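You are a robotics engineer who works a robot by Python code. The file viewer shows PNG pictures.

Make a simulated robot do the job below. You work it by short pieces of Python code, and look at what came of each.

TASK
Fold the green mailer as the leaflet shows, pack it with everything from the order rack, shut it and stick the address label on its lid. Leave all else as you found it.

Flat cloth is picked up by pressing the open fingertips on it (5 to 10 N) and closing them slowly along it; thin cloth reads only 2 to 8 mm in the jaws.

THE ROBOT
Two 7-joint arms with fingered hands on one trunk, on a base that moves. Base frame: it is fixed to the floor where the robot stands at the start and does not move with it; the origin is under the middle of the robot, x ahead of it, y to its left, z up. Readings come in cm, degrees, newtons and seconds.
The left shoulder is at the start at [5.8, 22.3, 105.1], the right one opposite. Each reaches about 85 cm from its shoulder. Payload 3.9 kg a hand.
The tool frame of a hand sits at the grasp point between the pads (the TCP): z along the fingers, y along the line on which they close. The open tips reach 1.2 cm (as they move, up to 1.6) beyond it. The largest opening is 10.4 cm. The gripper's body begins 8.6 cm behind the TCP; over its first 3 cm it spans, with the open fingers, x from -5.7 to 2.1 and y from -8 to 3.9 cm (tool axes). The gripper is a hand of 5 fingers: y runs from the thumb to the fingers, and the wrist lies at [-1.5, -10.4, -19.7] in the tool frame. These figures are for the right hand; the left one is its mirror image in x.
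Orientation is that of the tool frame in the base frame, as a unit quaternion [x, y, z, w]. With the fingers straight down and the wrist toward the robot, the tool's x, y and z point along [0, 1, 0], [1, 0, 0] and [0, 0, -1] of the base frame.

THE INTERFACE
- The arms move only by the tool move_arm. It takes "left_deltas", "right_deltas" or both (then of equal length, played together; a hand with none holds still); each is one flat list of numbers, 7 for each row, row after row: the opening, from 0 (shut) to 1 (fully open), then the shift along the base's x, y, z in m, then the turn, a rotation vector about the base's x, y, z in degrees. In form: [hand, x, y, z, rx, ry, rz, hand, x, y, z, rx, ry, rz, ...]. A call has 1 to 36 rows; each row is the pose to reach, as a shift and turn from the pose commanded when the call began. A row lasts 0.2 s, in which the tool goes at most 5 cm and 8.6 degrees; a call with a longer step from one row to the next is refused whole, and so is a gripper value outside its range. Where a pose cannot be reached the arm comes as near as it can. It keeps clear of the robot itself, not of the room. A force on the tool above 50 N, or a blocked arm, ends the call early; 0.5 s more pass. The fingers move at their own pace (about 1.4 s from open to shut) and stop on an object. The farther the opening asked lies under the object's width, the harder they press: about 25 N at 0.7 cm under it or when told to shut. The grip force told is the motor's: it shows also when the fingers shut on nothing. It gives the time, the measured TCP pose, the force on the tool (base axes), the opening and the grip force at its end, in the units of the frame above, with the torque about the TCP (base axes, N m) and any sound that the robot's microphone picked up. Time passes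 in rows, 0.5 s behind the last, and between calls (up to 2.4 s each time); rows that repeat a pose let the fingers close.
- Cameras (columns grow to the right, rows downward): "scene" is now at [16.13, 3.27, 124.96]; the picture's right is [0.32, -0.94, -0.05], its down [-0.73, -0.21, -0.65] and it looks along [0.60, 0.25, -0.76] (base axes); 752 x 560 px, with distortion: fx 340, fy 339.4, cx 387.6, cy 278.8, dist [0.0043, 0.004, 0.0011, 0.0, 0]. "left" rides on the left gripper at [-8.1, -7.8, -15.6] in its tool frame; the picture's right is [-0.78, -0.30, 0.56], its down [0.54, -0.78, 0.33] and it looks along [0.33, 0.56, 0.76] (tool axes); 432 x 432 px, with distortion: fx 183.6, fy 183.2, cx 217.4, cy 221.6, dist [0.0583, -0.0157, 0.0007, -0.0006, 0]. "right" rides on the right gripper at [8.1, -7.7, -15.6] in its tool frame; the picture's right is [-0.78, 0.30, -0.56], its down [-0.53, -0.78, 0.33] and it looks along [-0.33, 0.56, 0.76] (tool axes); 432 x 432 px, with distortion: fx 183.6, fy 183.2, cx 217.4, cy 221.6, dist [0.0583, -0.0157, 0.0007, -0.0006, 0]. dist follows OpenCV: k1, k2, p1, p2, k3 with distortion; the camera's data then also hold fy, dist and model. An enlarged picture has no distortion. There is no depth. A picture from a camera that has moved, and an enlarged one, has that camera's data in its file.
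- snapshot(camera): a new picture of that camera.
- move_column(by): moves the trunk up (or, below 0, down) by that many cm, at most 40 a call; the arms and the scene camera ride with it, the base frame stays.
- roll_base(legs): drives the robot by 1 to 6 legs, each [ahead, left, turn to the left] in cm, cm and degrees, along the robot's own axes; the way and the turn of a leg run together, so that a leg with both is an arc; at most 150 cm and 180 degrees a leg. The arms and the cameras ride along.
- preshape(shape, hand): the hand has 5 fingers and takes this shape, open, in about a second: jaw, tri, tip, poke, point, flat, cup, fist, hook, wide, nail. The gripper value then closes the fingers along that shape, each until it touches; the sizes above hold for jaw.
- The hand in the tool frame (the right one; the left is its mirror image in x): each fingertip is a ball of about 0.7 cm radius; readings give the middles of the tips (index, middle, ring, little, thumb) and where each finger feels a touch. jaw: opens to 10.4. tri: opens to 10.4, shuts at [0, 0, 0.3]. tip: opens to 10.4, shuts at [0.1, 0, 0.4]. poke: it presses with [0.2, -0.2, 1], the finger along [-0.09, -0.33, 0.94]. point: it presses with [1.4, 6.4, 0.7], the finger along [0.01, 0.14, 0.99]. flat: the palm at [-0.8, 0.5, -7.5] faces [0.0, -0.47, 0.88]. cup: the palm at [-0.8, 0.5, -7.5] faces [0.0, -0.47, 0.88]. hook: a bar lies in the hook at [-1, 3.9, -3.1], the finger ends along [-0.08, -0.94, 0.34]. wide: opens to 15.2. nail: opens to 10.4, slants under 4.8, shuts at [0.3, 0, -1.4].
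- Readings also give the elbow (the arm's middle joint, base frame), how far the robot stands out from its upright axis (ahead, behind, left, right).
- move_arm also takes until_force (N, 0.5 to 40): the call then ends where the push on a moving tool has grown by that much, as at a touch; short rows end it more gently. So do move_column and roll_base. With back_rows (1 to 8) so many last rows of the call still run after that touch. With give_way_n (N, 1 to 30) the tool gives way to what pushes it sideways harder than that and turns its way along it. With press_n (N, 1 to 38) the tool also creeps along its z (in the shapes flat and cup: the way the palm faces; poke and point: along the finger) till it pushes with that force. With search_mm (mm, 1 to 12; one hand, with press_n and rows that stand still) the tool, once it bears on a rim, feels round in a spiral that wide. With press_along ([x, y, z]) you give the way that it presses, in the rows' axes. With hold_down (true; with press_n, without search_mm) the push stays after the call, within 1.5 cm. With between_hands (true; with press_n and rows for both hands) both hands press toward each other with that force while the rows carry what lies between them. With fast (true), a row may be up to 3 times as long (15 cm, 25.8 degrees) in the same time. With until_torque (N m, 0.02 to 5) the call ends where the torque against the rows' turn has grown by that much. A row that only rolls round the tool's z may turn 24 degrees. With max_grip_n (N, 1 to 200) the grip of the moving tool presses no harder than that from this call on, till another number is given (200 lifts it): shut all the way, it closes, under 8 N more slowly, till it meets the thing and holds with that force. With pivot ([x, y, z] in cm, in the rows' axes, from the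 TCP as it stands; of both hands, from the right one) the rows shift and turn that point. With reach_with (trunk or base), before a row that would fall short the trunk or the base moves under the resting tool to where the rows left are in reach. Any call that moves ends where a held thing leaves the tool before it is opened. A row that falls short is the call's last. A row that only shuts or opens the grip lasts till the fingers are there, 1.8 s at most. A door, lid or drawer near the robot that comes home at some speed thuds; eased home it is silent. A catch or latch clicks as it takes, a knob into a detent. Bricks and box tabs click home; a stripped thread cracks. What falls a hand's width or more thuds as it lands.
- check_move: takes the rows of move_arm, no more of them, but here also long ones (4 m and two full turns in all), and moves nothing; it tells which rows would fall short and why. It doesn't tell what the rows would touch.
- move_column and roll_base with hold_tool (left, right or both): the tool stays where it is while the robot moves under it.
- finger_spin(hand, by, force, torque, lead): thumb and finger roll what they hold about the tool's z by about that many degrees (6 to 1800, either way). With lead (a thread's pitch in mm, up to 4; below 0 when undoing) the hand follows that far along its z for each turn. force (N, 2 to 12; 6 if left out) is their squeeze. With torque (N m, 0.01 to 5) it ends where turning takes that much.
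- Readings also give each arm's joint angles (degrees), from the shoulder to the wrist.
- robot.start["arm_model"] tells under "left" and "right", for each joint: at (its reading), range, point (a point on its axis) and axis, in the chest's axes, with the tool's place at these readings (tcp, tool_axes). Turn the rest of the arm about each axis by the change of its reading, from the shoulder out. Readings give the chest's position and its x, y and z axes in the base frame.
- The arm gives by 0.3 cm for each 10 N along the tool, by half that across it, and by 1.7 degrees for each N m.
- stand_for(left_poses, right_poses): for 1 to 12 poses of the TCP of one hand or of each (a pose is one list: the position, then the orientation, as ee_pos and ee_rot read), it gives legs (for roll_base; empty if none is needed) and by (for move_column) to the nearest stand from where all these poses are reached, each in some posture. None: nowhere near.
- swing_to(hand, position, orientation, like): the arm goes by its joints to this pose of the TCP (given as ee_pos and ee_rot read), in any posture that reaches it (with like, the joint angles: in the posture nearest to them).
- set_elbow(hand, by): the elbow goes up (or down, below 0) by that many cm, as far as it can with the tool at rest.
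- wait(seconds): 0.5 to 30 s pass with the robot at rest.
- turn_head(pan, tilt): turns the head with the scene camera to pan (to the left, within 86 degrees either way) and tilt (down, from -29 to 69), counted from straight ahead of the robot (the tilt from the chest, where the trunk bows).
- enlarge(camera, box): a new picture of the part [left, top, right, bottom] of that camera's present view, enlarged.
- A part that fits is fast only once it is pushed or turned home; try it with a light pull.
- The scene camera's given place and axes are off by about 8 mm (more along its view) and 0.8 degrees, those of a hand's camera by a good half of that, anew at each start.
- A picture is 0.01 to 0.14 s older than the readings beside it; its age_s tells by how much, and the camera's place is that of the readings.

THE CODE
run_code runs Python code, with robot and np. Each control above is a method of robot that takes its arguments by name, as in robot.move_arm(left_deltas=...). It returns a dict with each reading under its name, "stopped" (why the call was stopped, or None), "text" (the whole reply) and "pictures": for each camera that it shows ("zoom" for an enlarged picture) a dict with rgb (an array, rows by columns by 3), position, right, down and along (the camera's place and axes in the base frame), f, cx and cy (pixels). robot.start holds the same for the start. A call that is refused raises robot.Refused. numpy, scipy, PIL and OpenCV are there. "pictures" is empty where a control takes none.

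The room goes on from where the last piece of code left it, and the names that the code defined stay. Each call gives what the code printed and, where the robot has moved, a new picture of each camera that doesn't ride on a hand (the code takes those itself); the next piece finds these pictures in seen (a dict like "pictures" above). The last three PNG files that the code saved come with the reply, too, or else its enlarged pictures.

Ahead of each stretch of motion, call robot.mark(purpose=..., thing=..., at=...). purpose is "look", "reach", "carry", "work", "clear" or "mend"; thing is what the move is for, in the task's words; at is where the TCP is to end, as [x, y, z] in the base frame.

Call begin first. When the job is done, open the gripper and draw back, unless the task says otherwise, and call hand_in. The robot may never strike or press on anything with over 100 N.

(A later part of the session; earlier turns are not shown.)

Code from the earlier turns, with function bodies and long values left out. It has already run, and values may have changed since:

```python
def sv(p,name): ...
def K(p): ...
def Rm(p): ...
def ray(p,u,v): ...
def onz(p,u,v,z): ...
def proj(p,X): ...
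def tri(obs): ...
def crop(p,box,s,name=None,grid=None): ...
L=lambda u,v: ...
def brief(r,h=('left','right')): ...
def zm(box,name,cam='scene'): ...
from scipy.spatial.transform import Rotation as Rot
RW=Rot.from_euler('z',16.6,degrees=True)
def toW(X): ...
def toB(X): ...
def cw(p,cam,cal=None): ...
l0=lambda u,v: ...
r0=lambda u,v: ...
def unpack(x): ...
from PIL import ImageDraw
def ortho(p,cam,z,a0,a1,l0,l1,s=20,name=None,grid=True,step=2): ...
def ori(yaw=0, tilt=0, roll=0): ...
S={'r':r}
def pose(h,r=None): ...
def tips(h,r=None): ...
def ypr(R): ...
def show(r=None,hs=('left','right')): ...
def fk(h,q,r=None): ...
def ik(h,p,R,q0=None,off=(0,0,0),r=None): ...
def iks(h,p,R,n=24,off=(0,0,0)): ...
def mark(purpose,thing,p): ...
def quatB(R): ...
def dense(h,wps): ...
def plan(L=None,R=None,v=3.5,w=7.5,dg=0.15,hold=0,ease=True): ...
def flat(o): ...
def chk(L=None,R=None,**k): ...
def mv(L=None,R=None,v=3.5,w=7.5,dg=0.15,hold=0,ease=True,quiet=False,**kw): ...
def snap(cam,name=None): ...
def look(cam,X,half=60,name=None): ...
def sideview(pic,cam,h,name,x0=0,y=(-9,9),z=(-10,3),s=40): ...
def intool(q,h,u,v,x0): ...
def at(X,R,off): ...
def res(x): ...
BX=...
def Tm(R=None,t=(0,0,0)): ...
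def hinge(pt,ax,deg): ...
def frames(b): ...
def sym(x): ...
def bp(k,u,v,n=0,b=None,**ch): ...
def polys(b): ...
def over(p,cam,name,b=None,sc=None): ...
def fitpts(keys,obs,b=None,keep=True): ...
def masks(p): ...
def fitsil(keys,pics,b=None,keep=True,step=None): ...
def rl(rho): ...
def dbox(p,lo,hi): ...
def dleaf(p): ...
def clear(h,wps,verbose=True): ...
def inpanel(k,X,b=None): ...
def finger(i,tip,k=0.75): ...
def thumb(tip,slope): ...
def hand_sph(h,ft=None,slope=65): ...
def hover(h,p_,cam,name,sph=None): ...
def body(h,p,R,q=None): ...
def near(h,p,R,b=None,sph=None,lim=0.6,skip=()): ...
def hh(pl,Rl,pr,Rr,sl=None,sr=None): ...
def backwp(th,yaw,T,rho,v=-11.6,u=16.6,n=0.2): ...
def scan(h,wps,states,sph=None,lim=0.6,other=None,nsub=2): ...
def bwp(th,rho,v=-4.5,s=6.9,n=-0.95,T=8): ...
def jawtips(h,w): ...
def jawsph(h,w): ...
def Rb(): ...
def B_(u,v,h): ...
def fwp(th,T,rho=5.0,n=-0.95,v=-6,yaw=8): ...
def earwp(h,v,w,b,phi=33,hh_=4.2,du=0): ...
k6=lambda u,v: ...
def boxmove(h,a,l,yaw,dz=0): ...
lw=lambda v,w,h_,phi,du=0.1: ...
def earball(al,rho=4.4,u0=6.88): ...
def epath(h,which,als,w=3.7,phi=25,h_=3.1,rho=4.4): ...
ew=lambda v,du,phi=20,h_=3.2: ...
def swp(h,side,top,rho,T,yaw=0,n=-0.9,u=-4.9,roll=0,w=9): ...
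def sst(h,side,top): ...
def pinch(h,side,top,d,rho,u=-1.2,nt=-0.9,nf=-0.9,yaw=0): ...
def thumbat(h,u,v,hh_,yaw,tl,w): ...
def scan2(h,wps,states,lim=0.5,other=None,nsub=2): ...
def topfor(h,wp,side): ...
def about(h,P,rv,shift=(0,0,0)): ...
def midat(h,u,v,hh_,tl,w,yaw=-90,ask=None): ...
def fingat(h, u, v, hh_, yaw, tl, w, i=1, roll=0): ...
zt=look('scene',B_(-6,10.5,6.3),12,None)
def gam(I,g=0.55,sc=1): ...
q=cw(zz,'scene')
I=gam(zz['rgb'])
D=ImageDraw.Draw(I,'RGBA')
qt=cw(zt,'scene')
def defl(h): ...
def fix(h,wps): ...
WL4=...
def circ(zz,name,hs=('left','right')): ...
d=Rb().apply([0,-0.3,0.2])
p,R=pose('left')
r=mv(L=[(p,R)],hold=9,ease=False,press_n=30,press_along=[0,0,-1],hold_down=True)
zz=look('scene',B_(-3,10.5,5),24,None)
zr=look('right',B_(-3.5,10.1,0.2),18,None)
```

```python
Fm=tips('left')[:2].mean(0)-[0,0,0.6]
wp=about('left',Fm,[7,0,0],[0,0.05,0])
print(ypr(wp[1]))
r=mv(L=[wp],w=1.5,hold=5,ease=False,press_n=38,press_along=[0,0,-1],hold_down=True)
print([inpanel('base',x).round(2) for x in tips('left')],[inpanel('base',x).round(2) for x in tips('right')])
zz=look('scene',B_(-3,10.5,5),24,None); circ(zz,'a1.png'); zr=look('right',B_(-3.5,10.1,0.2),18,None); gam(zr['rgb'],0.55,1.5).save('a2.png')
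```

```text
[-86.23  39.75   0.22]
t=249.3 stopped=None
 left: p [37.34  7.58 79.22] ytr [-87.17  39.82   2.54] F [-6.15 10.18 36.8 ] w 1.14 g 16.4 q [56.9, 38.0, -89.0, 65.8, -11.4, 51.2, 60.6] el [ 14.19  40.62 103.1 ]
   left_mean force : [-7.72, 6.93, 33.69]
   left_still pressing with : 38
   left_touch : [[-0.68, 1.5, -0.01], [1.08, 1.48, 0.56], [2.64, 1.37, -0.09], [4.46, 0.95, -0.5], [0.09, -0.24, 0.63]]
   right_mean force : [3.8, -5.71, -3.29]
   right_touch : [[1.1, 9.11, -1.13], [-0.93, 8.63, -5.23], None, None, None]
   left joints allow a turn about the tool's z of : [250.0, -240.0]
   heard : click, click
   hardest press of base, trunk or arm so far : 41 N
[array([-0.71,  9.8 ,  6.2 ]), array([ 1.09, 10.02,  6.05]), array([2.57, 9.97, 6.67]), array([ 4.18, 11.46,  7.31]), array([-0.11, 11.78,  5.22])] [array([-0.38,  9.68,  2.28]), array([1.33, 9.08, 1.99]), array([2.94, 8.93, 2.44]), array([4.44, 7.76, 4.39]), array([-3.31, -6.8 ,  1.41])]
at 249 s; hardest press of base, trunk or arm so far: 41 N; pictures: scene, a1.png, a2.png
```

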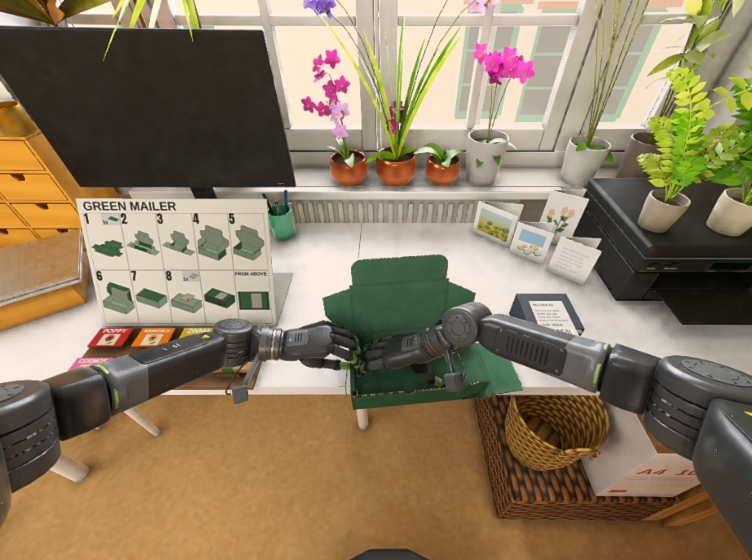

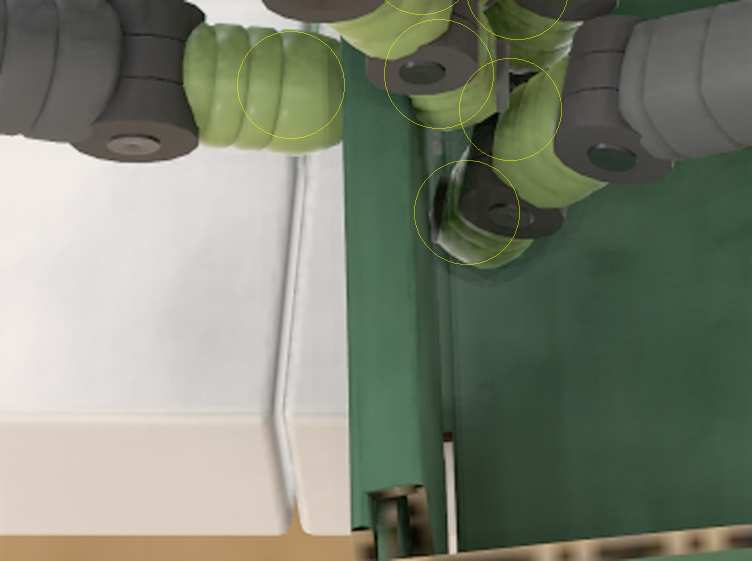

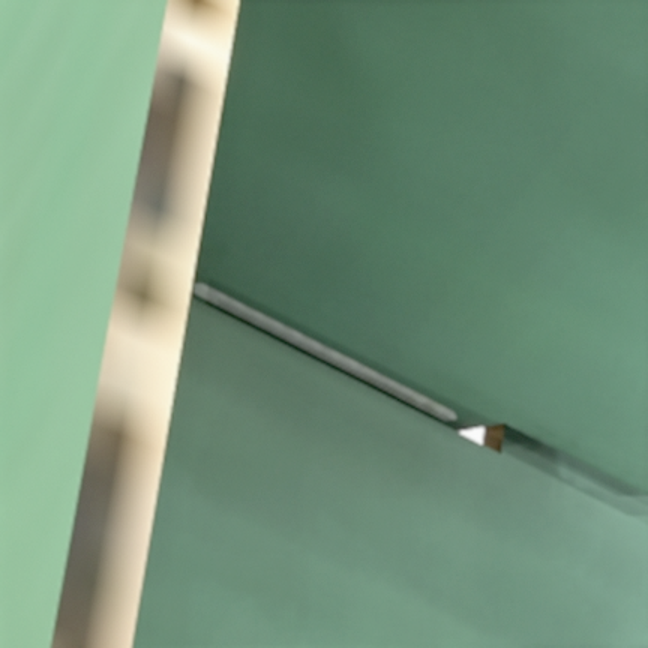

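```python
p,R=pose('left'); print(defl('left'))
WR=[fingat('right',-0.3,7.5,2.8,78,3,15.2,i=0),fingat('right',-0.5,5,6,76,3,14,i=0),fingat('right',-1,1,11,70,2,11,i=0)]
scan2('right',WR,[dict(BX,OL=90,SL=88,IL=92)]*3,other=pose('left'))
wl=fix('left',[(p+[0,0,-0.05],Rot.from_rotvec([0,0,0])*R)])
mark('clear','green mailer: left side wall',WR[-1][0])
r=mv(L=wl,R=WR,v=2.5)
BX.update(OL=90,SL=88,IL=92)
z=look('scene',B_(3,-3,6),120,None); over(z,'scene','a1.png'); pr=snap('right'); over(pr,'right','a2.png')
```

```text
[-0.12  0.44  0.87]
0.5 [36.6 -3.6 74.4]  w15.2   (7.1, 'palm', 'table') (1.1, 'middletip', 'middle2') | 
1.0 [36.7 -4.6 74.8] [82.  3.  0.] w15.2 [ 58  29 -83  77  93 -44 -48]  (7.5, 'palm', 'table') (1.8, 'indextip', 'index2') | 
1.5 [36.6 -5.6 76.6]  w14.6   (9.3, 'palm', 'table') (2.4, 'middle2', 'middle2') | 
2.0 [36.5 -6.5 78.4] [80.  3.  0.] w14.0 [ 61  34 -82  85  92 -45 -42]  (11.1, 'palm', 'table') (3.3, 'middle2', 'middle2') | 
2.5 [36.2 -7.8 81.5]  w12.5   (14.2, 'palm', 'table') (5.1, 'index2', 'indextip') | 
3.0 [35.9 -9.1 84.6] [74.  2.  0.] w11.0 [ 67  42 -82  96  88 -48 -27]  (17.3, 'palm', 'table') (7.6, 'index2', 'indextip') | 
t=252.0 stopped=None
 left: p [37.3   7.83 79.21] ytr [-86.81  39.1    1.79] F [ 0.72  1.35 21.9 ] w 0.95 g 20.6 q [57.3, 38.7, -89.5, 66.8, -11.8, 50.7, 61.5] el [ 14.41  40.64 103.51]
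 right: p [36.05 -8.63 84.89] ytr [74.43  2.52 -0.02] F [0.15 0.16 0.8 ] w 11.04 g 0.0 q [66.5, 41.9, -81.0, 96.6, 87.7, -47.8, -27.6] el [ 15.14 -42.71 107.77]
   left_touch : [[-0.58, 1.49, -0.02], [1.11, 1.15, 0.32], [2.88, 1.51, -0.07], [4.68, 1.05, -0.47], [0.02, -0.06, 0.4]]
   left joints allow a turn about the tool's z of : [250.0, -240.0]
   right joints allow a turn about the tool's z of : [180.0, -150.0]
   heard : click, click
   hardest press of base, trunk or arm so far : 41 N
at 252 s; hardest press of base, trunk or arm so far: 41 N; pictures: scene, a1.png, a2.png
```

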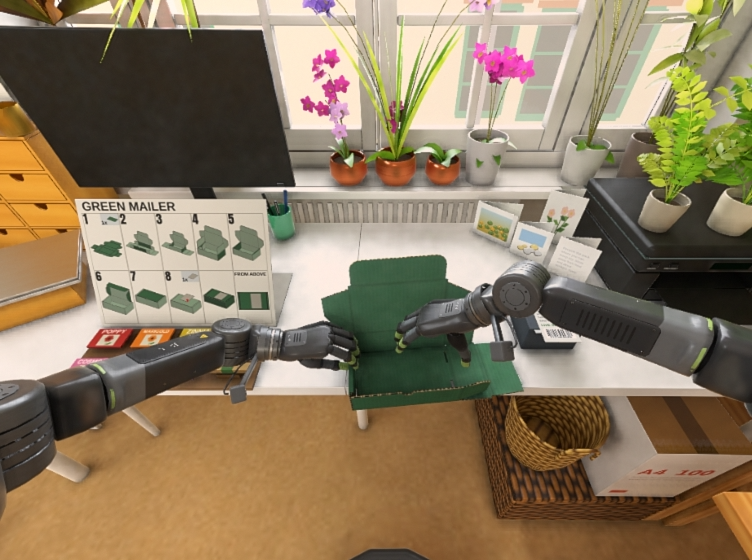

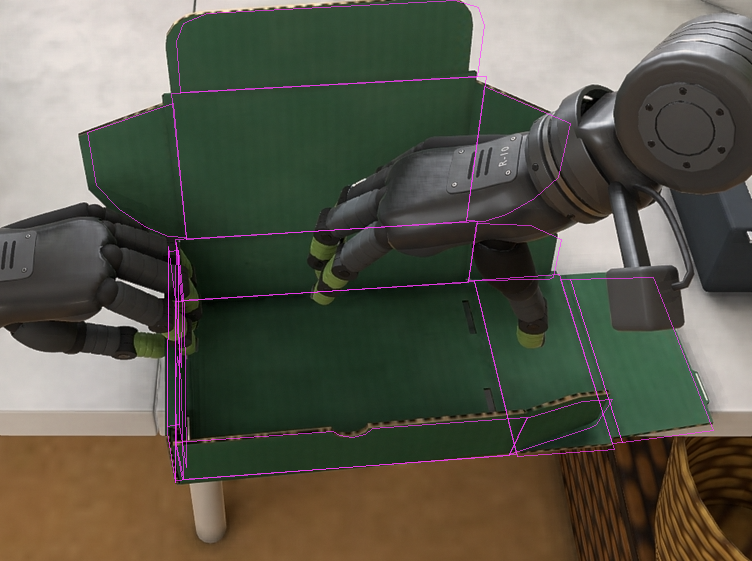

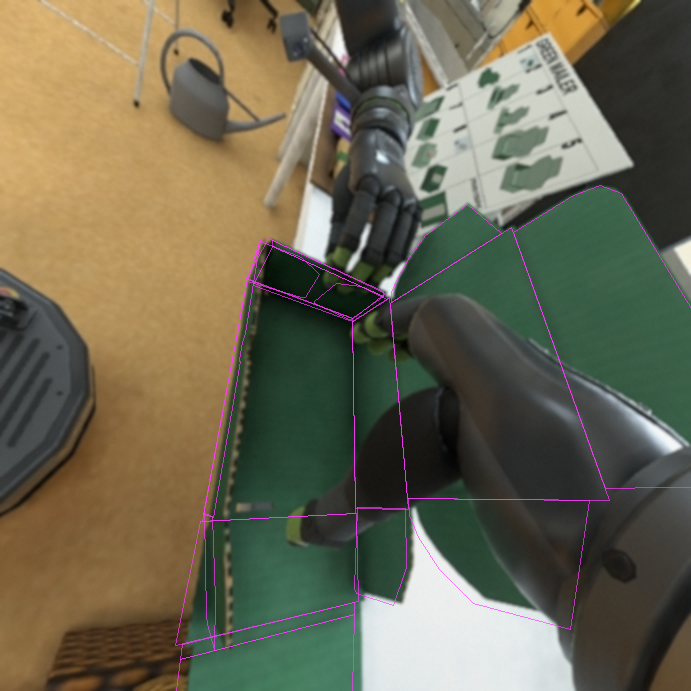

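```python
zr=look('right',B_(0,10.1,2),36,None); gam(zr['rgb'],0.5,1.8).save('a1.png')
zz=look('scene',B_(-3,10.5,5),24,None); circ(zz,'a2.png',('left',))
print([inpanel('base',x).round(2) for x in tips('left')])
print(r['text'][-400:])
```

```text
[array([-0.64, 10.19,  6.09]), array([ 1.07, 10.26,  6.01]), array([ 2.81, 10.25,  6.63]), array([ 4.19, 11.6 ,  7.18]), array([-0.09, 11.94,  5.22])]
low a turn about the tool's z of: [180.0, -150.0]
trunk travel left (down, up): [-30.1, 9.0]
robot x, y, heading: [-1.75, 30.79, 16.6]
stands out: [53.0, 36.8, 47.7, 49.9]
chest position: [-3.99, 30.32, 118.61]
chest axes: [[0.9582, 0.2844, -0.0304], [-0.2845, 0.9587, 0.0001], [0.0292, 0.0085, 0.9995]]
head pan, tilt: [0.1, 41.9]
heard: click, click
hardest press of base, trunk or arm so far: 41 N
at 252 s; hardest press of base, trunk or arm so far: 41 N; pictures: a1.png, a2.png
```

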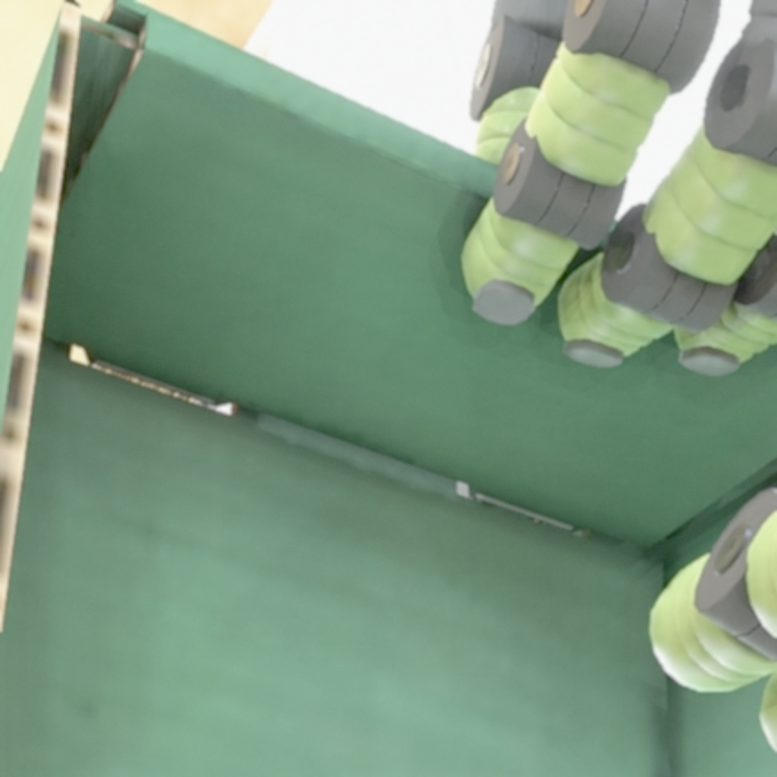

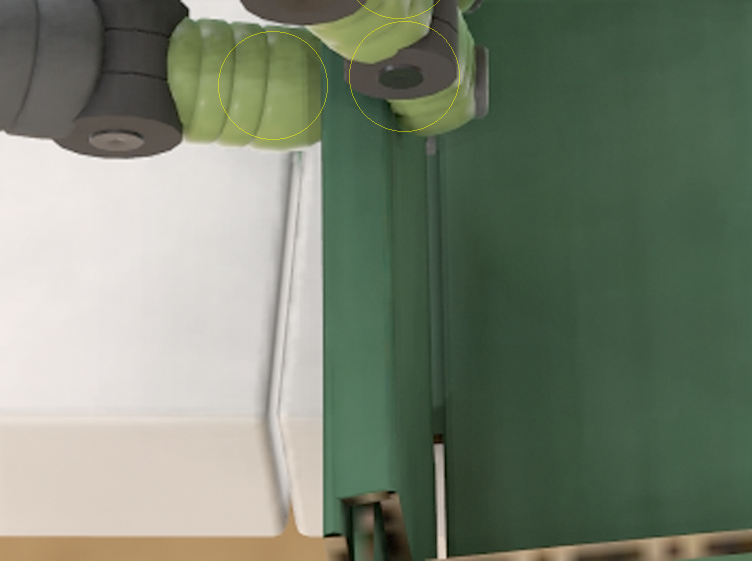

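```python
obs=[(z,'scene','base',(3.5,-10.13),(470,317)),(z,'scene','IR',(-6.08,-24.28),(711,423)),(z,'scene','IR',(6.08,-24.28),(655,278)),(z,'scene','OL',(-6.85,11),(172,482)),
(z,'scene','lid',(26.25,9.78),(172,96)),(z,'scene','lid',(26.25,-9.78),(469,77)),(z,'scene','F',(-13.15,1.15),(331,431)),(z,'scene','F',(-13.15,-1.15),(371,428)),(z,'scene','WL',(23.5,15.28),(79,134)),(z,'scene','OR',(-6.85,-17.4),(612,448))]
fitpts(['a','l','yaw','F','B'],obs)
over(z,'scene','a1.png')
tl=boxmove('left',38.3,2.5,-4); print(tl[0],ypr(tl[1]))
clear('left',[tl]); chk(L=[tl])
```

```text
{'a': 38.2, 'l': -3.68, 'yaw': 4.2, 'F': 82.78, 'B': 85.27} res [-1.  2. -1.  5. -5. -3.  2.  0. -4. -1. 15. -0.  1. -0. -1.  0.  5.  0. -0. -1.]
[39.05 14.02 79.21] [-95.01  39.1    1.79]
   left [39.1 14.  79.2] q [ 60.  33. -91.  44. -13.  75.  59.] e 0.0 (4.7, 'wrist', 'rack')
2 rows: every row is in reach
left fingertips at the last pose, as now bent (base frame): [[40.4, 56.9, 78.4], [42.1, 57.3, 78.2], [43.7, 57.7, 78.8], [44.9, 59.4, 79.4], [40.5, 58.9, 77.5]]
at 252 s; hardest press of base, trunk or arm so far: 41 N; pictures: scene, a1.png
```

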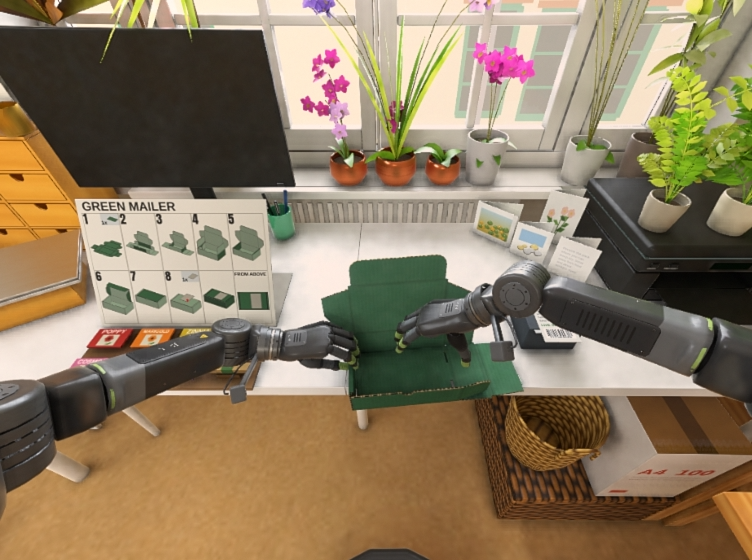

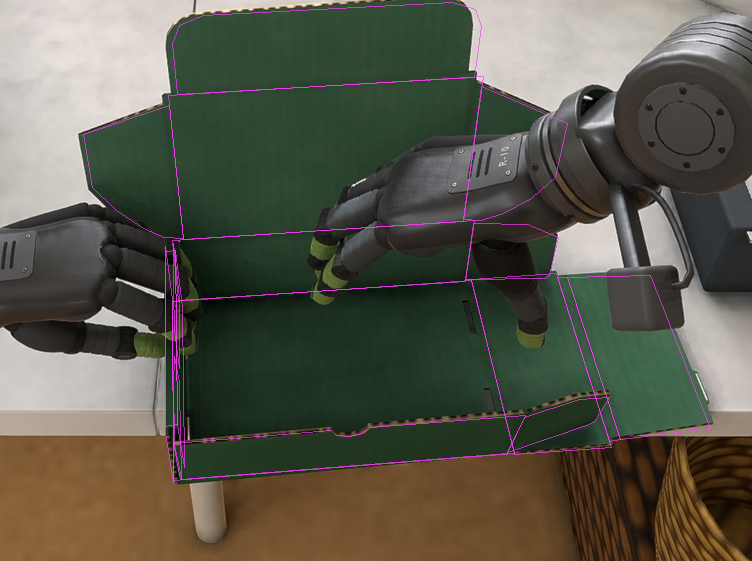

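```python
p,R=pose('left')
mark('carry','green mailer: slide it so the right wing overhangs',tl[0])
r=mv(L=[(p+[0,0,0.7],R)],v=0.35,ease=False)
Fz=r['left_wrist_force'][2]
tl=boxmove('left',38.3,2.5,-4,dz=float(np.clip((Fz-0.5)*0.03,-0.3,0.5)))
r=mv(L=[tl],v=1.5,w=2.5)
BX.update(a=38.3,l=2.5,yaw=-4)
z=look('scene',B_(3,-3,6),120,None); over(z,'scene','a1.png'); pr=snap('right'); over(pr,'right','a2.png')
```

```text
t=252.9 stopped=None
 left: p [37.3   7.8  79.26] ytr [-86.34  38.64   1.09] F [ 1.53  0.59 10.9 ] w 0.96 g 21.2 q [57.8, 39.0, -90.0, 67.4, -12.2, 50.4, 62.6] el [ 14.03  40.98 103.52]
   left_touch : [[-0.55, 1.39, -0.02], [1.09, 1.11, 0.3], [2.81, 1.4, -0.05], [4.56, 1.03, -0.52], [-0.06, -0.13, 0.27]]
   left joints allow a turn about the tool's z of : [250.0, -230.0]
   hardest press of base, trunk or arm so far : 41 N
t=254.6 stopped=None
 left: p [38.8  13.66 79.04] ytr [-94.19  38.77   0.02] F [ 0.54 -2.04  5.4 ] w 0.87 g 18.0 q [60.5, 33.7, -91.0, 46.0, -14.0, 74.1, 61.1] el [ 16.4   38.31 103.99]
   left_touch : [[-0.53, 0.84, 0.12], [1.18, 0.96, 0.39], [2.71, 1.23, -0.09], [4.61, 0.74, -0.54], [-0.12, -0.15, 0.21]]
   right_touch : [None, None, None, None, [0.42, -7.03, 0.6]]
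   left joints allow a turn about the tool's z of : [30.0, -270.0]
   hardest press of base, trunk or arm so far : 41 N
at 255 s; hardest press of base, trunk or arm so far: 41 N; pictures: scene, a1.png, a2.png
```

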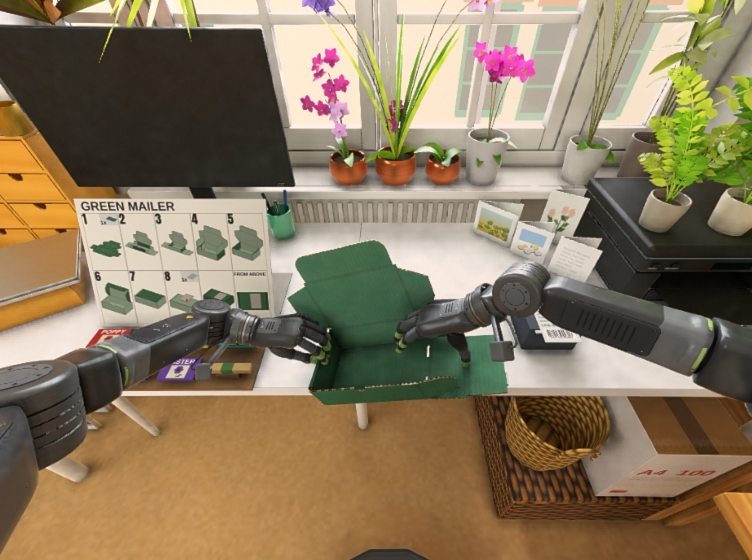

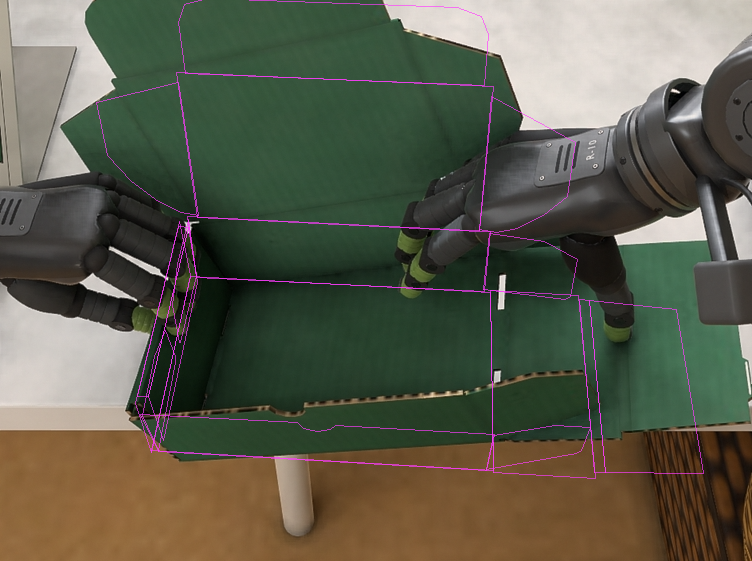

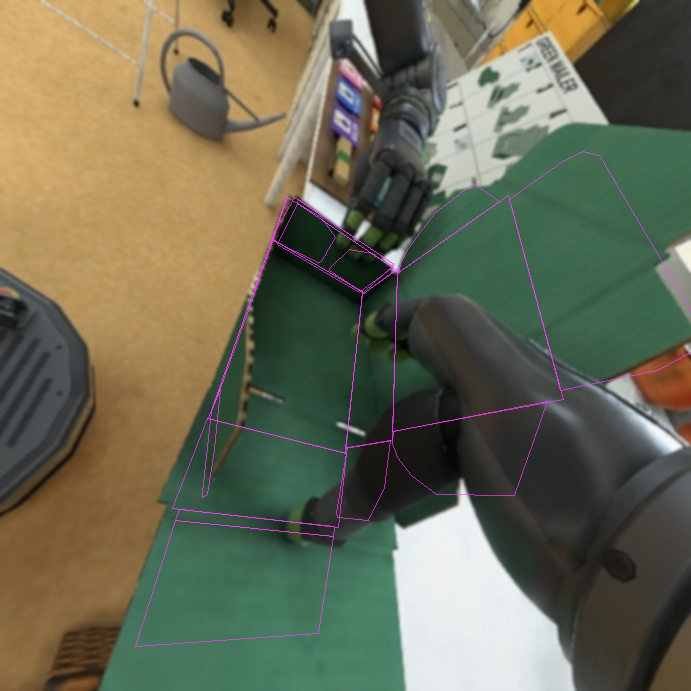

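```python
obs=[(z,'scene','base',(3.5,-10.13),(502,292)),(z,'scene','OL',(-6.85,11),(176,459)),(z,'scene','OL',(-6.85,17.4),(130,408)),
(z,'scene','lid',(26.25,-9.78),(394,24)),(z,'scene','F',(-13.15,1.15),(272,408)),(z,'scene','F',(-13.15,-1.15),(305,405)),(z,'scene','WL',(23.5,15.28),(62,128)),(z,'scene','OR',(-6.85,-17.4),(620,438)),(pr,'right','OR',(6.85,-17.4),k6(398,549))]
o=fitpts(['a','l','z','yaw','roll','pitch'],obs,keep=False); b=dict(BX,**o)
over(z,'scene','a1.png',b); print([inpanel('base',x,b).round(2) for x in tips('left')])
print(bp('base',0,11,0,b=b))
```

```text
{'a': 37.26, 'l': 1.09, 'z': 77.38, 'yaw': -8.5, 'roll': -21.82, 'pitch': 0.42} res [ 0. -1.  3.  0. -2.  1.  5. -1. -3.  1. -0.  2.  1. -0. -2. -3. -0. -0.]
[array([-0.87,  9.68,  6.24]), array([0.95, 9.77, 6.18]), array([2.47, 9.89, 6.77]), array([ 3.93, 11.08,  7.7 ]), array([-0.41, 11.68,  6.  ])]
[38.8  11.19 73.29]
at 255 s; hardest press of base, trunk or arm so far: 41 N; pictures: a1.png
```

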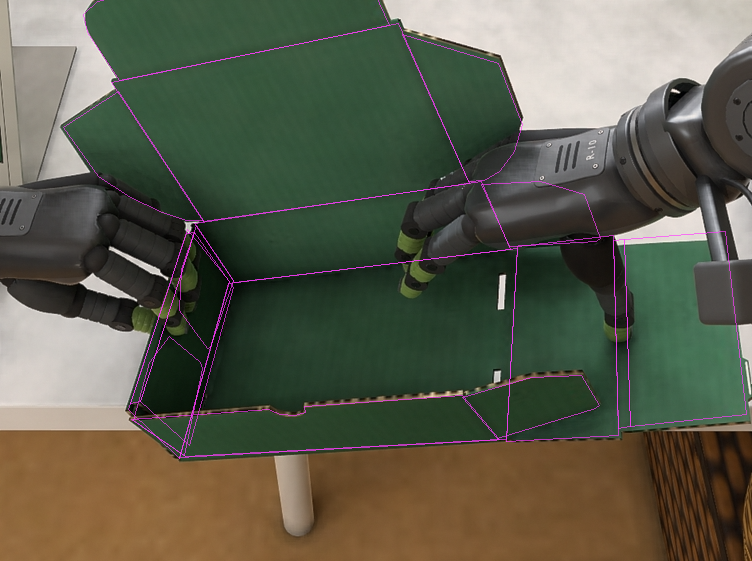

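```python
b0=dict(b); b0['z']+=73.7-bp('base',0,11,0,b=b)[2]
def carry(h,b0,b1):
    M=frames(b1)['base']@np.linalg.inv(frames(b0)['base']); p,R=pose(h); return (M[:3,:3]@p+M[:3,3],Rot.from_matrix(M[:3,:3])*R)
bm=dict(b0,roll=-11,yaw=-6,a=37.8,l=1.5); bm['z']+=73.9-bp('base',0,11,0,b=bm)[2]
b1=dict(BX,a=38.3,l=2.0,z=73.8,yaw=-4,roll=0,pitch=0)
p,R=pose('left'); up=np.array([0,0,0.3])
WL=[(p+up+[0,0,.15],R)]+[(x[0]+up,x[1]) for x in (carry('left',b0,bm),carry('left',b0,b1))]
print([(w[0].round(2),ypr(w[1]).round()) for w in WL]); chk(L=WL,v=0.5,w=3)
mark('mend','green mailer: lay it flat again',WL[-1][0])
r=mv(L=WL,v=0.5,w=3,hold=1)
BX.update(b1,z=73.7)
z=look('scene',B_(3,-3,6),120,None); over(z,'scene','a1.png'); pr=snap('right'); over(pr,'right','a2.png')
```

```text
[(array([38.8 , 13.66, 79.49]), array([-94.,  39.,   0.])), (array([38.73, 13.67, 79.91]), array([-92.,  28.,   1.])), (array([38.76, 13.29, 79.97]), array([-90.,  17.,   1.]))]
10 rows: every row is in reach
left fingertips at the last pose, as now bent (base frame): [[40.5, 56.7, 79.7], [42.3, 57.1, 79.7], [43.7, 57.5, 80.2], [44.9, 59.0, 81.2], [40.6, 58.7, 79.5]]
t=257.3 stopped=None
 left: p [38.77 13.61 79.84] ytr [-90.22  16.85   0.83] F [-0.5  -0.27 -0.8 ] w 0.79 g 15.6 q [74.0, 41.4, -103.7, 71.5, -30.2, 47.6, 81.9] el [ 16.38  42.31 110.19]
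   left_touch : [[-0.56, 0.96, 0.37], [1.12, 0.8, 0.44], [2.76, 0.92, -0.21], None, [-0.08, -0.1, 0.14]]
   left joints allow a turn about the tool's z of : [360.0, -240.0]
   hardest press of base, trunk or arm so far : 41 N
at 257 s; hardest press of base, trunk or arm so far: 41 N; pictures: scene, a1.png, a2.png
```

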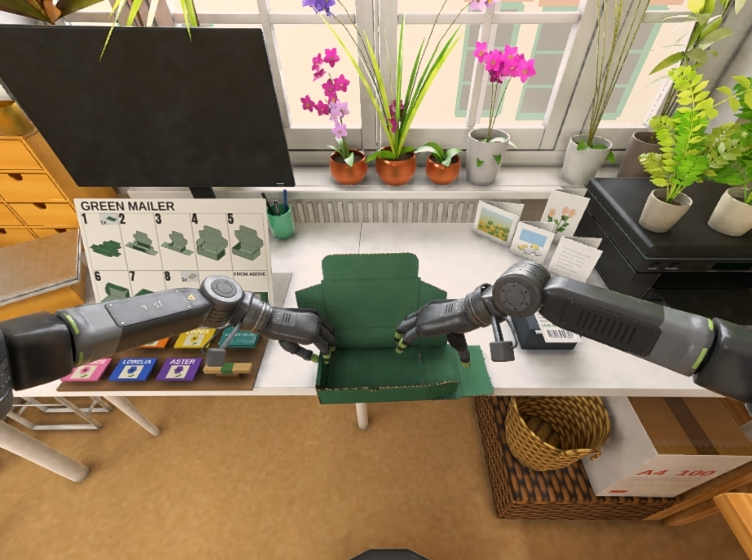

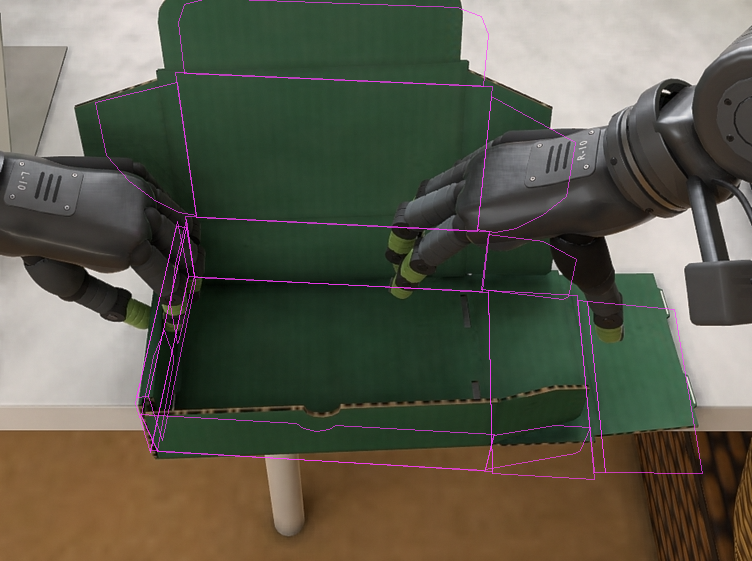

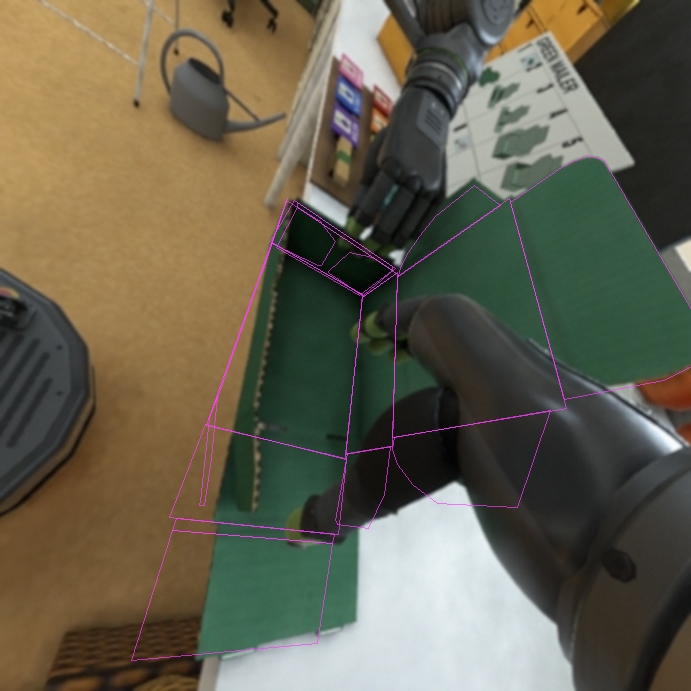

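```python
obs=[(z,'scene','base',(3.5,-10.13),(466,311)),(z,'scene','OL',(-6.85,11),(153,456)),(z,'scene','IR',(6.08,-24.28),(652,274)),(z,'scene','IR',(-6.08,-24.28),(697,425)),
(z,'scene','lid',(26.25,-9.78),(462,64)),(z,'scene','F',(-13.15,1.15),(305,407)),(z,'scene','F',(-13.15,-1.15),(341,407)),(z,'scene','WL',(23.5,15.28),(76,105)),(pr,'right','IR',(6.08,-24.28),k6(357,620)),(pr,'right','IR',(-6.08,-24.28),k6(198,656))]
o=fitpts(['a','l','yaw','roll'],obs,keep=False); BX.update(o,roll=0)
print(bp('IR',-6.08,-23),[inpanel('base',x).round(2) for x in tips('left')])
p,R=pose('left'); Q=Rot.from_euler('z',-8,degrees=True)
wp=(p+[-0.3,0,0],Q*R,0.0)
mark('carry','green mailer: turn it so the right wing overhangs',wp[0])
r=mv(L=[(p,R,0.0),wp],w=1.6,dg=0.03,hold=1)
z=look('scene',B_(3,-3,6),120,None); over(z,'scene','a1.png'); pr=snap('right'); over(pr,'right','a2.png')
```

```text
{'a': 39.33, 'l': 2.38, 'yaw': 1.52, 'roll': 0.08} res [-1. -5.  1. -3.  0. -4. -2. -1. 10.  0. -2.  2.  1.  1. -0.  2. -1.  1. -2. -1.]
[ 33.86 -20.77  73.7 ] [array([-0.94,  9.85,  6.13]), array([0.79, 9.84, 6.08]), array([2.46, 9.76, 6.51]), array([ 3.98, 10.76,  7.56]), array([-0.29, 11.84,  5.88])]
t=259.4 stopped=None
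 left: p [38.37 13.58 79.63] ytr [-97.77  16.78   0.67] F [ 0.12  0.07 -0.2 ] w 0.54 g 24.8 q [73.9, 38.4, -103.1, 65.9, -30.5, 56.3, 77.3] el [ 17.88  40.71 110.03]
   left_touch : [[-0.75, 1.12, 0.4], [1.05, 0.79, 0.38], [2.76, 0.65, -0.18], [4.2, 0.27, -0.74], [-0.19, 0.01, 0.17]]
   left joints allow a turn about the tool's z of : [360.0, -250.0]
   hardest press of base, trunk or arm so far : 41 N
at 259 s; hardest press of base, trunk or arm so far: 41 N; pictures: scene, a1.png, a2.png
```

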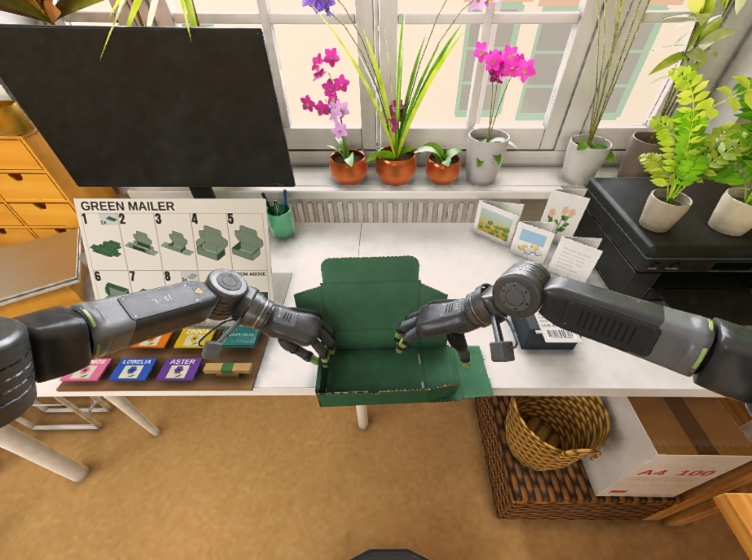

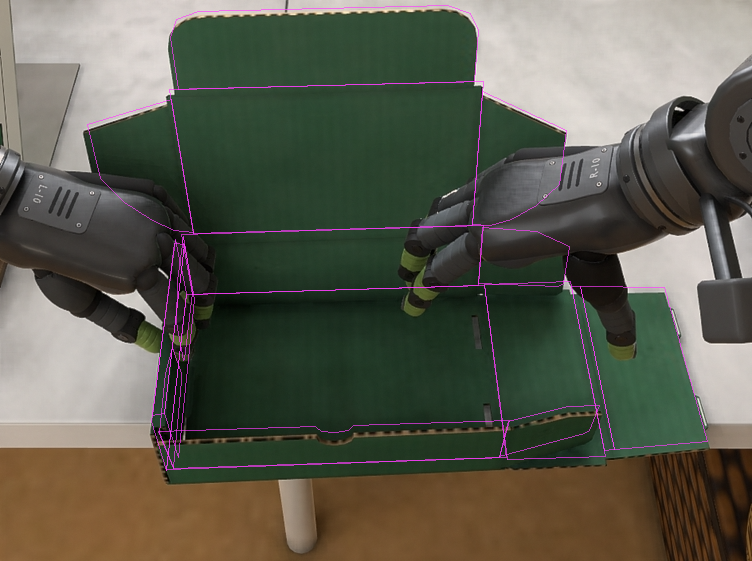

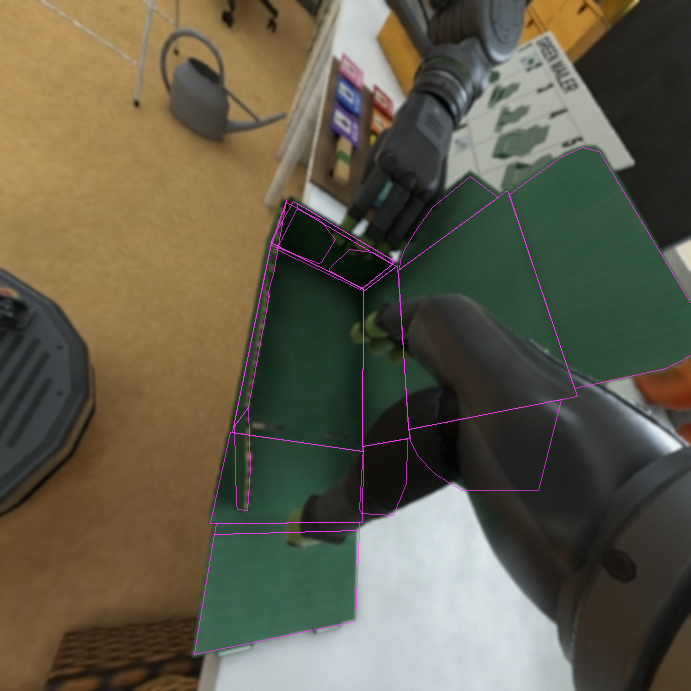

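```python
obs=[(z,'scene','base',(3.5,-10.13),(476,333)),(z,'scene','OL',(-6.85,11),(165,482)),(z,'scene','IR',(6.08,-24.28),(666,293)),(z,'scene','IR',(-6.08,-24.28),(709,448)),
(z,'scene','lid',(26.25,-9.78),(474,86)),(z,'scene','F',(-13.15,1.15),(316,437)),(z,'scene','F',(-13.15,-1.15),(354,436)),(z,'scene','WL',(23.5,15.28),(84,132)),(pr,'right','IR',(6.08,-24.28),k6(356,620)),(pr,'right','IR',(-6.08,-24.28),k6(195,655))]
fitpts(['a','l','yaw'],obs)
h='right'
E0=epath(h,'B',[0],phi=20,h_=3.2)[0]
print(E0[0],ypr(E0[1]),[inpanel('base',E0[0]+E0[1].apply(t)).round(1) for t in jawtips(h,3.7)])
WR=[earwp(h,12,7,BX,phi=8,hh_=11,du=-1.5),earwp(h,19.5,3.7,BX,phi=20,hh_=6,du=1.5),earwp(h,19,3.7,BX,phi=20,hh_=3.4,du=5.6),earwp(h,15.3,3.7,BX,phi=20,hh_=3.2,du=6.0),E0]
scan2(h,WR,[BX]*5,other=pose('left'))
```

```text
{'a': 38.69, 'l': 2.44, 'yaw': 2.08} res [ 1. -3.  0.  0. -2. -1. -1. -1.  8.  1. -1. -0. -0. -1. -1.  2. -3. -0. -5.  1.]
[ 44.31 -12.66  77.14] [-4.39 -0.   20.  ] [array([  7.7, -14.9,   3.2]), array([  7.5, -16.4,   2.6]), array([  7.4, -18.2,   2.4]), array([  7. , -20.1,   3.3]), array([  2.5, -14.9,   3.2])]
0.5 [36.9 -9.3 84.9]  w9.0   (17.2, 'palm', 'table') (14.7, 'middle1', 'index2') | 
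1.0 [37.6 -9.9 85. ] [-2. -0.  8.] w7.0 [ 48  35 -63 112  25 -79  70]  (17.0, 'palm', 'table') (18.6, 'middle1', 'indextip') | 
1.5 [ 39.2 -13.7  82.5]  w5.3   (13.2, 'palm', 'dispenser') (22.3, 'palm', 'cam') | 
2.0 [ 40.9 -17.4  79.9] [-4. -0. 20.] w3.7 [ 40  46 -58 102  34 -51  65]  (7.6, 'palm', 'dispenser') (25.9, 'palm', 'cam') | 
2.5 [ 42.9 -17.1  78.6]  w3.7   (6.9, 'palm', 'dispenser') (24.6, 'middle1', 'cam') | 
3.0 [ 44.9 -16.7  77.3] [-4. -0. 20.] w3.7 [ 43  40 -60  89  35 -47  60]  (6.7, 'palm', 'dispenser') (23.4, 'middle1', 'cam') | 
3.5 [ 45.1 -14.9  77.2]  w3.7   (8.1, 'palm', 'table') (21.7, 'middle1', 'cam') | 
4.0 [ 45.2 -13.   77.1] [-4. -0. 20.] w3.7 [ 43  35 -60  88  31 -49  63]  (8.0, 'palm', 'table') (20.1, 'middle1', 'cam') | 
4.5 [ 44.8 -12.8  77.1]  w3.7   (8.0, 'palm', 'table') (20.0, 'middle1', 'cam') | 
5.0 [ 44.3 -12.7  77.1] [-4. -0. 20.] w3.7 [ 42  35 -60  90  30 -50  65]  (8.0, 'palm', 'table') (19.9, 'middle1', 'cam') | indextip/BR:0.1out middletip/BR:0.1out
at 259 s; hardest press of base, trunk or arm so far: 41 N; pictures: none, as the robot has not moved
```

```python
Ep=(E0[0]+[-2.8,0.1,0],Rot.from_euler('z',-5,degrees=True)*E0[1],E0[2])
mark('reach','green mailer: back right ear',Ep[0])
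r=mv(R=WR+[Ep],v=[3,3,2.5,2,1,0.6])
z=look('scene',B_(3,-3,6),120,None); over(z,'scene','a1.png',dict(BX,yaw=-3.5,a=37.7)); pl=snap('left'); pr=snap('right'); over(pr,'right','a2.png',dict(BX,yaw=-3.5,a=37.7))
```

```text
t=265.5 stopped=None
 right: p [ 41.38 -12.69  77.17] ytr [-9.33 -0.13 19.84] F [ 0.6 -0.8 -0.1] w 3.61 g 0.0 q [44.9, 39.5, -69.0, 97.9, 23.3, -53.5, 81.4] el [ 10.52 -42.22  99.74]
   left_touch : [[-0.8, 0.99, 0.39], [1.09, 0.81, 0.46], [2.83, 0.81, 0.05], [4.49, 0.78, -0.6], [0.05, -0.03, 0.09]]
   right_touch : [[0.52, 1.94, 0.3], None, None, None, None]
   right joints allow a turn about the tool's z of : [150.0, -40.0]
   hardest press of base, trunk or arm so far : 41 N
at 266 s; hardest press of base, trunk or arm so far: 41 N; pictures: scene, a1.png, a2.png
```

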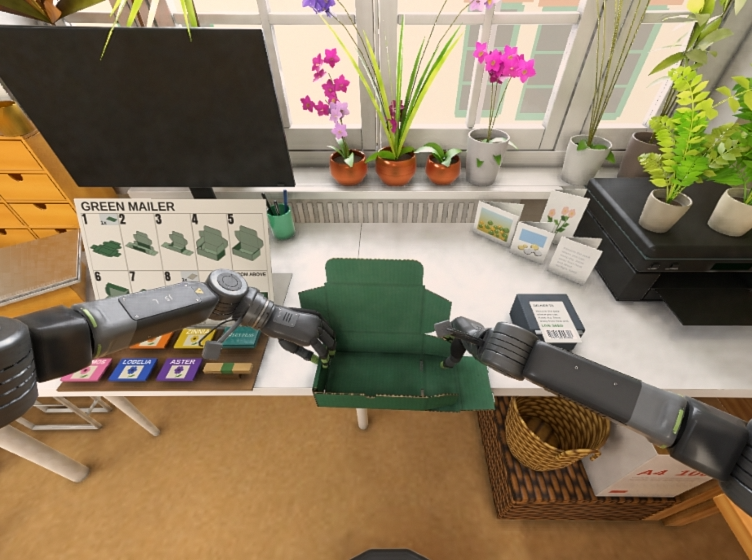

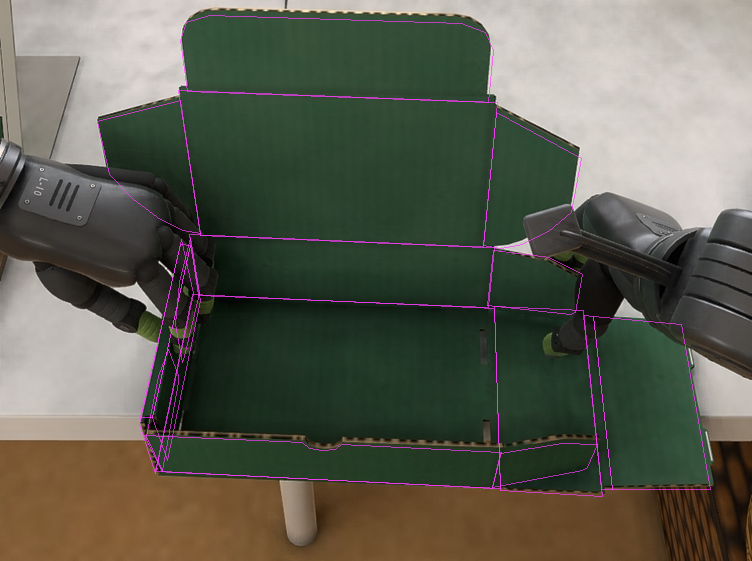

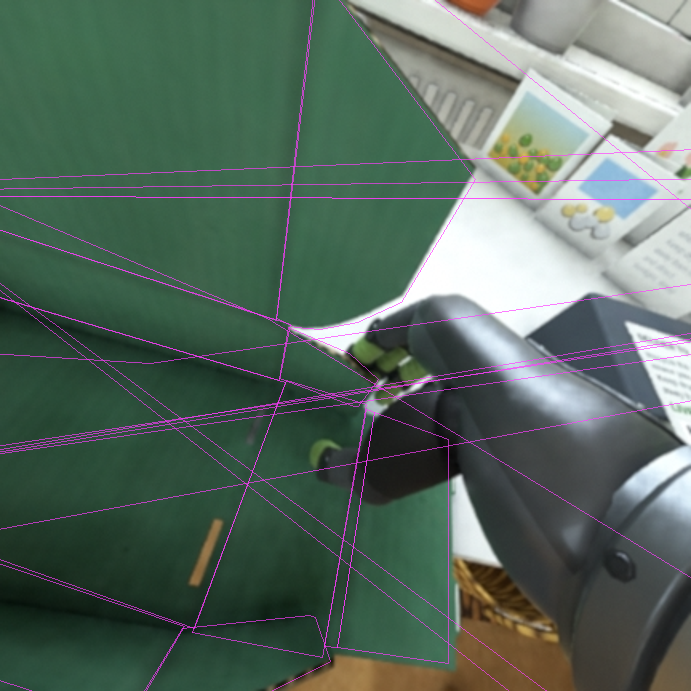

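```python
obs=[(z,'scene','base',(3.5,-10.13),(483,347)),(z,'scene','IR',(6.08,-24.28),(682,324)),(z,'scene','IR',(-6.08,-24.28),(711,486)),
(z,'scene','lid',(26.25,-9.78),(488,98)),(z,'scene','F',(-13.15,1.15),(305,439)),(z,'scene','F',(-13.15,-1.15),(343,441)),(z,'scene','WL',(23.5,15.28),(98,119)),(z,'scene','OR',(-6.85,-17.4),(603,494))]
BX.update(yaw=-3.3,a=37.75); fitpts(['a','l','yaw','F','B'],obs)
print([inpanel('base',x).round(2) for x in tips('left')])
WL=[fingat('left',0.9,8.9,6.2,-92,15,3.0),fingat('left',1.2,5.5,4.6,-90,6,9),fingat('left',1.5,2.2,2.6,-90,1,15.2,roll=3),fingat('left',1.5,2.0,1.0,-90,0.5,15.2,roll=3)]
scan2('left',WL,[BX]*4,other=pose('right'),lim=1.2)
```

```text
{'a': 37.63, 'l': 2.43, 'yaw': -2.95, 'F': 85.54, 'B': 83.89} res [ 0. -1. -2. -2.  0.  1.  8. -1. -1.  0. -0. -0. -1.  0.  0.  1.]
[array([-0.68,  9.76,  5.79]), array([1.1 , 9.64, 5.76]), array([2.77, 9.66, 6.27]), array([ 4.39, 10.32,  7.37]), array([ 0.17, 11.54,  5.85])]
0.5 [38.2 13.6 79.7]  w1.5   (10.1, 'cuff', 'rack') (19.5, 'middle1', 'cam') | indextip/IL:-0.3out middletip/IL:-0.2out ringtip/IL:-0.1out indextip/SL:0.0in index/IL:0.0out middletip/SL:0.1in ringtip/SL:0.1in index/SL:0.2out middle/IL:0.2out ringtip/BL:0.3in ring/IL:0.3out middletip/BL:0.4in middle/SL:0.4in ring/SL:0.4out littletip/SL:0.4out indextip/FL:0.5in littletip/IL:0.5out indextip/OL:0.6in thumbtip/OL:0.6out littletip/BL:0.7in middletip/OL:0.7in ring/BL:0.8in ringtip/OL:0.8in index/OL:0.9in littletip/OL:0.9in little/SL:0.9out index/FL:1.1in middle/BL:1.1in middle/OL:1.1in thumb/OL:1.1out little/IL:1.1out ring/OL:1.2in thumbtip/SL:1.2in
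1.0 [38.1 13.6 79.8] [-95.  15.  -0.] w3.0 [  75   40 -105   69  -32   52   81]  (10.3, 'cuff', 'rack') (19.0, 'middle1', 'cam') | indextip/IL:0.4out middletip/IL:0.5out ringtip/IL:0.5out indextip/SL:0.6in middletip/SL:0.7in ringtip/SL:0.7out index/IL:0.8out index/SL:0.9out littletip/SL:0.9out middle/IL:0.9out ringtip/BL:1.0in ring/IL:1.0out littletip/IL:1.0out middletip/BL:1.1in middle/SL:1.1out ring/SL:1.1out indextip/FL:1.2in
1.5 [38.2 13.4 79. ]  w6.0   (10.5, 'cuff', 'rack') (18.4, 'middle1', 'cam') | 
2.0 [38.3 13.1 78.1] [-93.   6.   0.] w9.0 [  79   37 -112   73  -39   45   91]  (10.8, 'cuff', 'rack') (18.1, 'middle1', 'cam') | 
2.5 [38.5 13.  76.5]  w12.1   (9.2, 'palm', 'table') (16.7, 'middle2', 'thumbtip') | 
3.0 [38.6 12.9 74.8] [-93.   1.   3.] w15.2 [  79   34 -116   72  -43   38   93]  (7.5, 'palm', 'table') (15.3, 'middle2', 'thumbtip') | 
3.5 [38.6 12.8 74.1]  w15.2   (6.7, 'palm', 'table') (15.2, 'middle2', 'thumbtip') | palm/SL:0.9out palm/IL:0.9out indextip/base:1.1in middletip/base:1.1in thumbtip/table:1.1
4.0 [38.6 12.7 73.3] [-93.   1.   3.] w15.2 [  77   32 -115   70  -43   38   92]  (5.9, 'palm', 'table') (15.1, 'middle2', 'thumbtip') | indextip/base:0.3in middletip/base:0.3in palm/SL:0.3out thumbtip/table:0.3 palm/IL:0.5in indextip/table:0.5 middletip/table:0.5 palm/OL:0.6in ringtip/base:0.8in palm/BL:0.8in index/base:0.9in little/SL:0.9out little/IL:0.9out middle/base:1.0in ringtip/table:1.0 thumb/table:1.0 index/table:1.1 middle/table:1.2
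at 266 s; hardest press of base, trunk or arm so far: 41 N; pictures: none, as the robot has not moved
```

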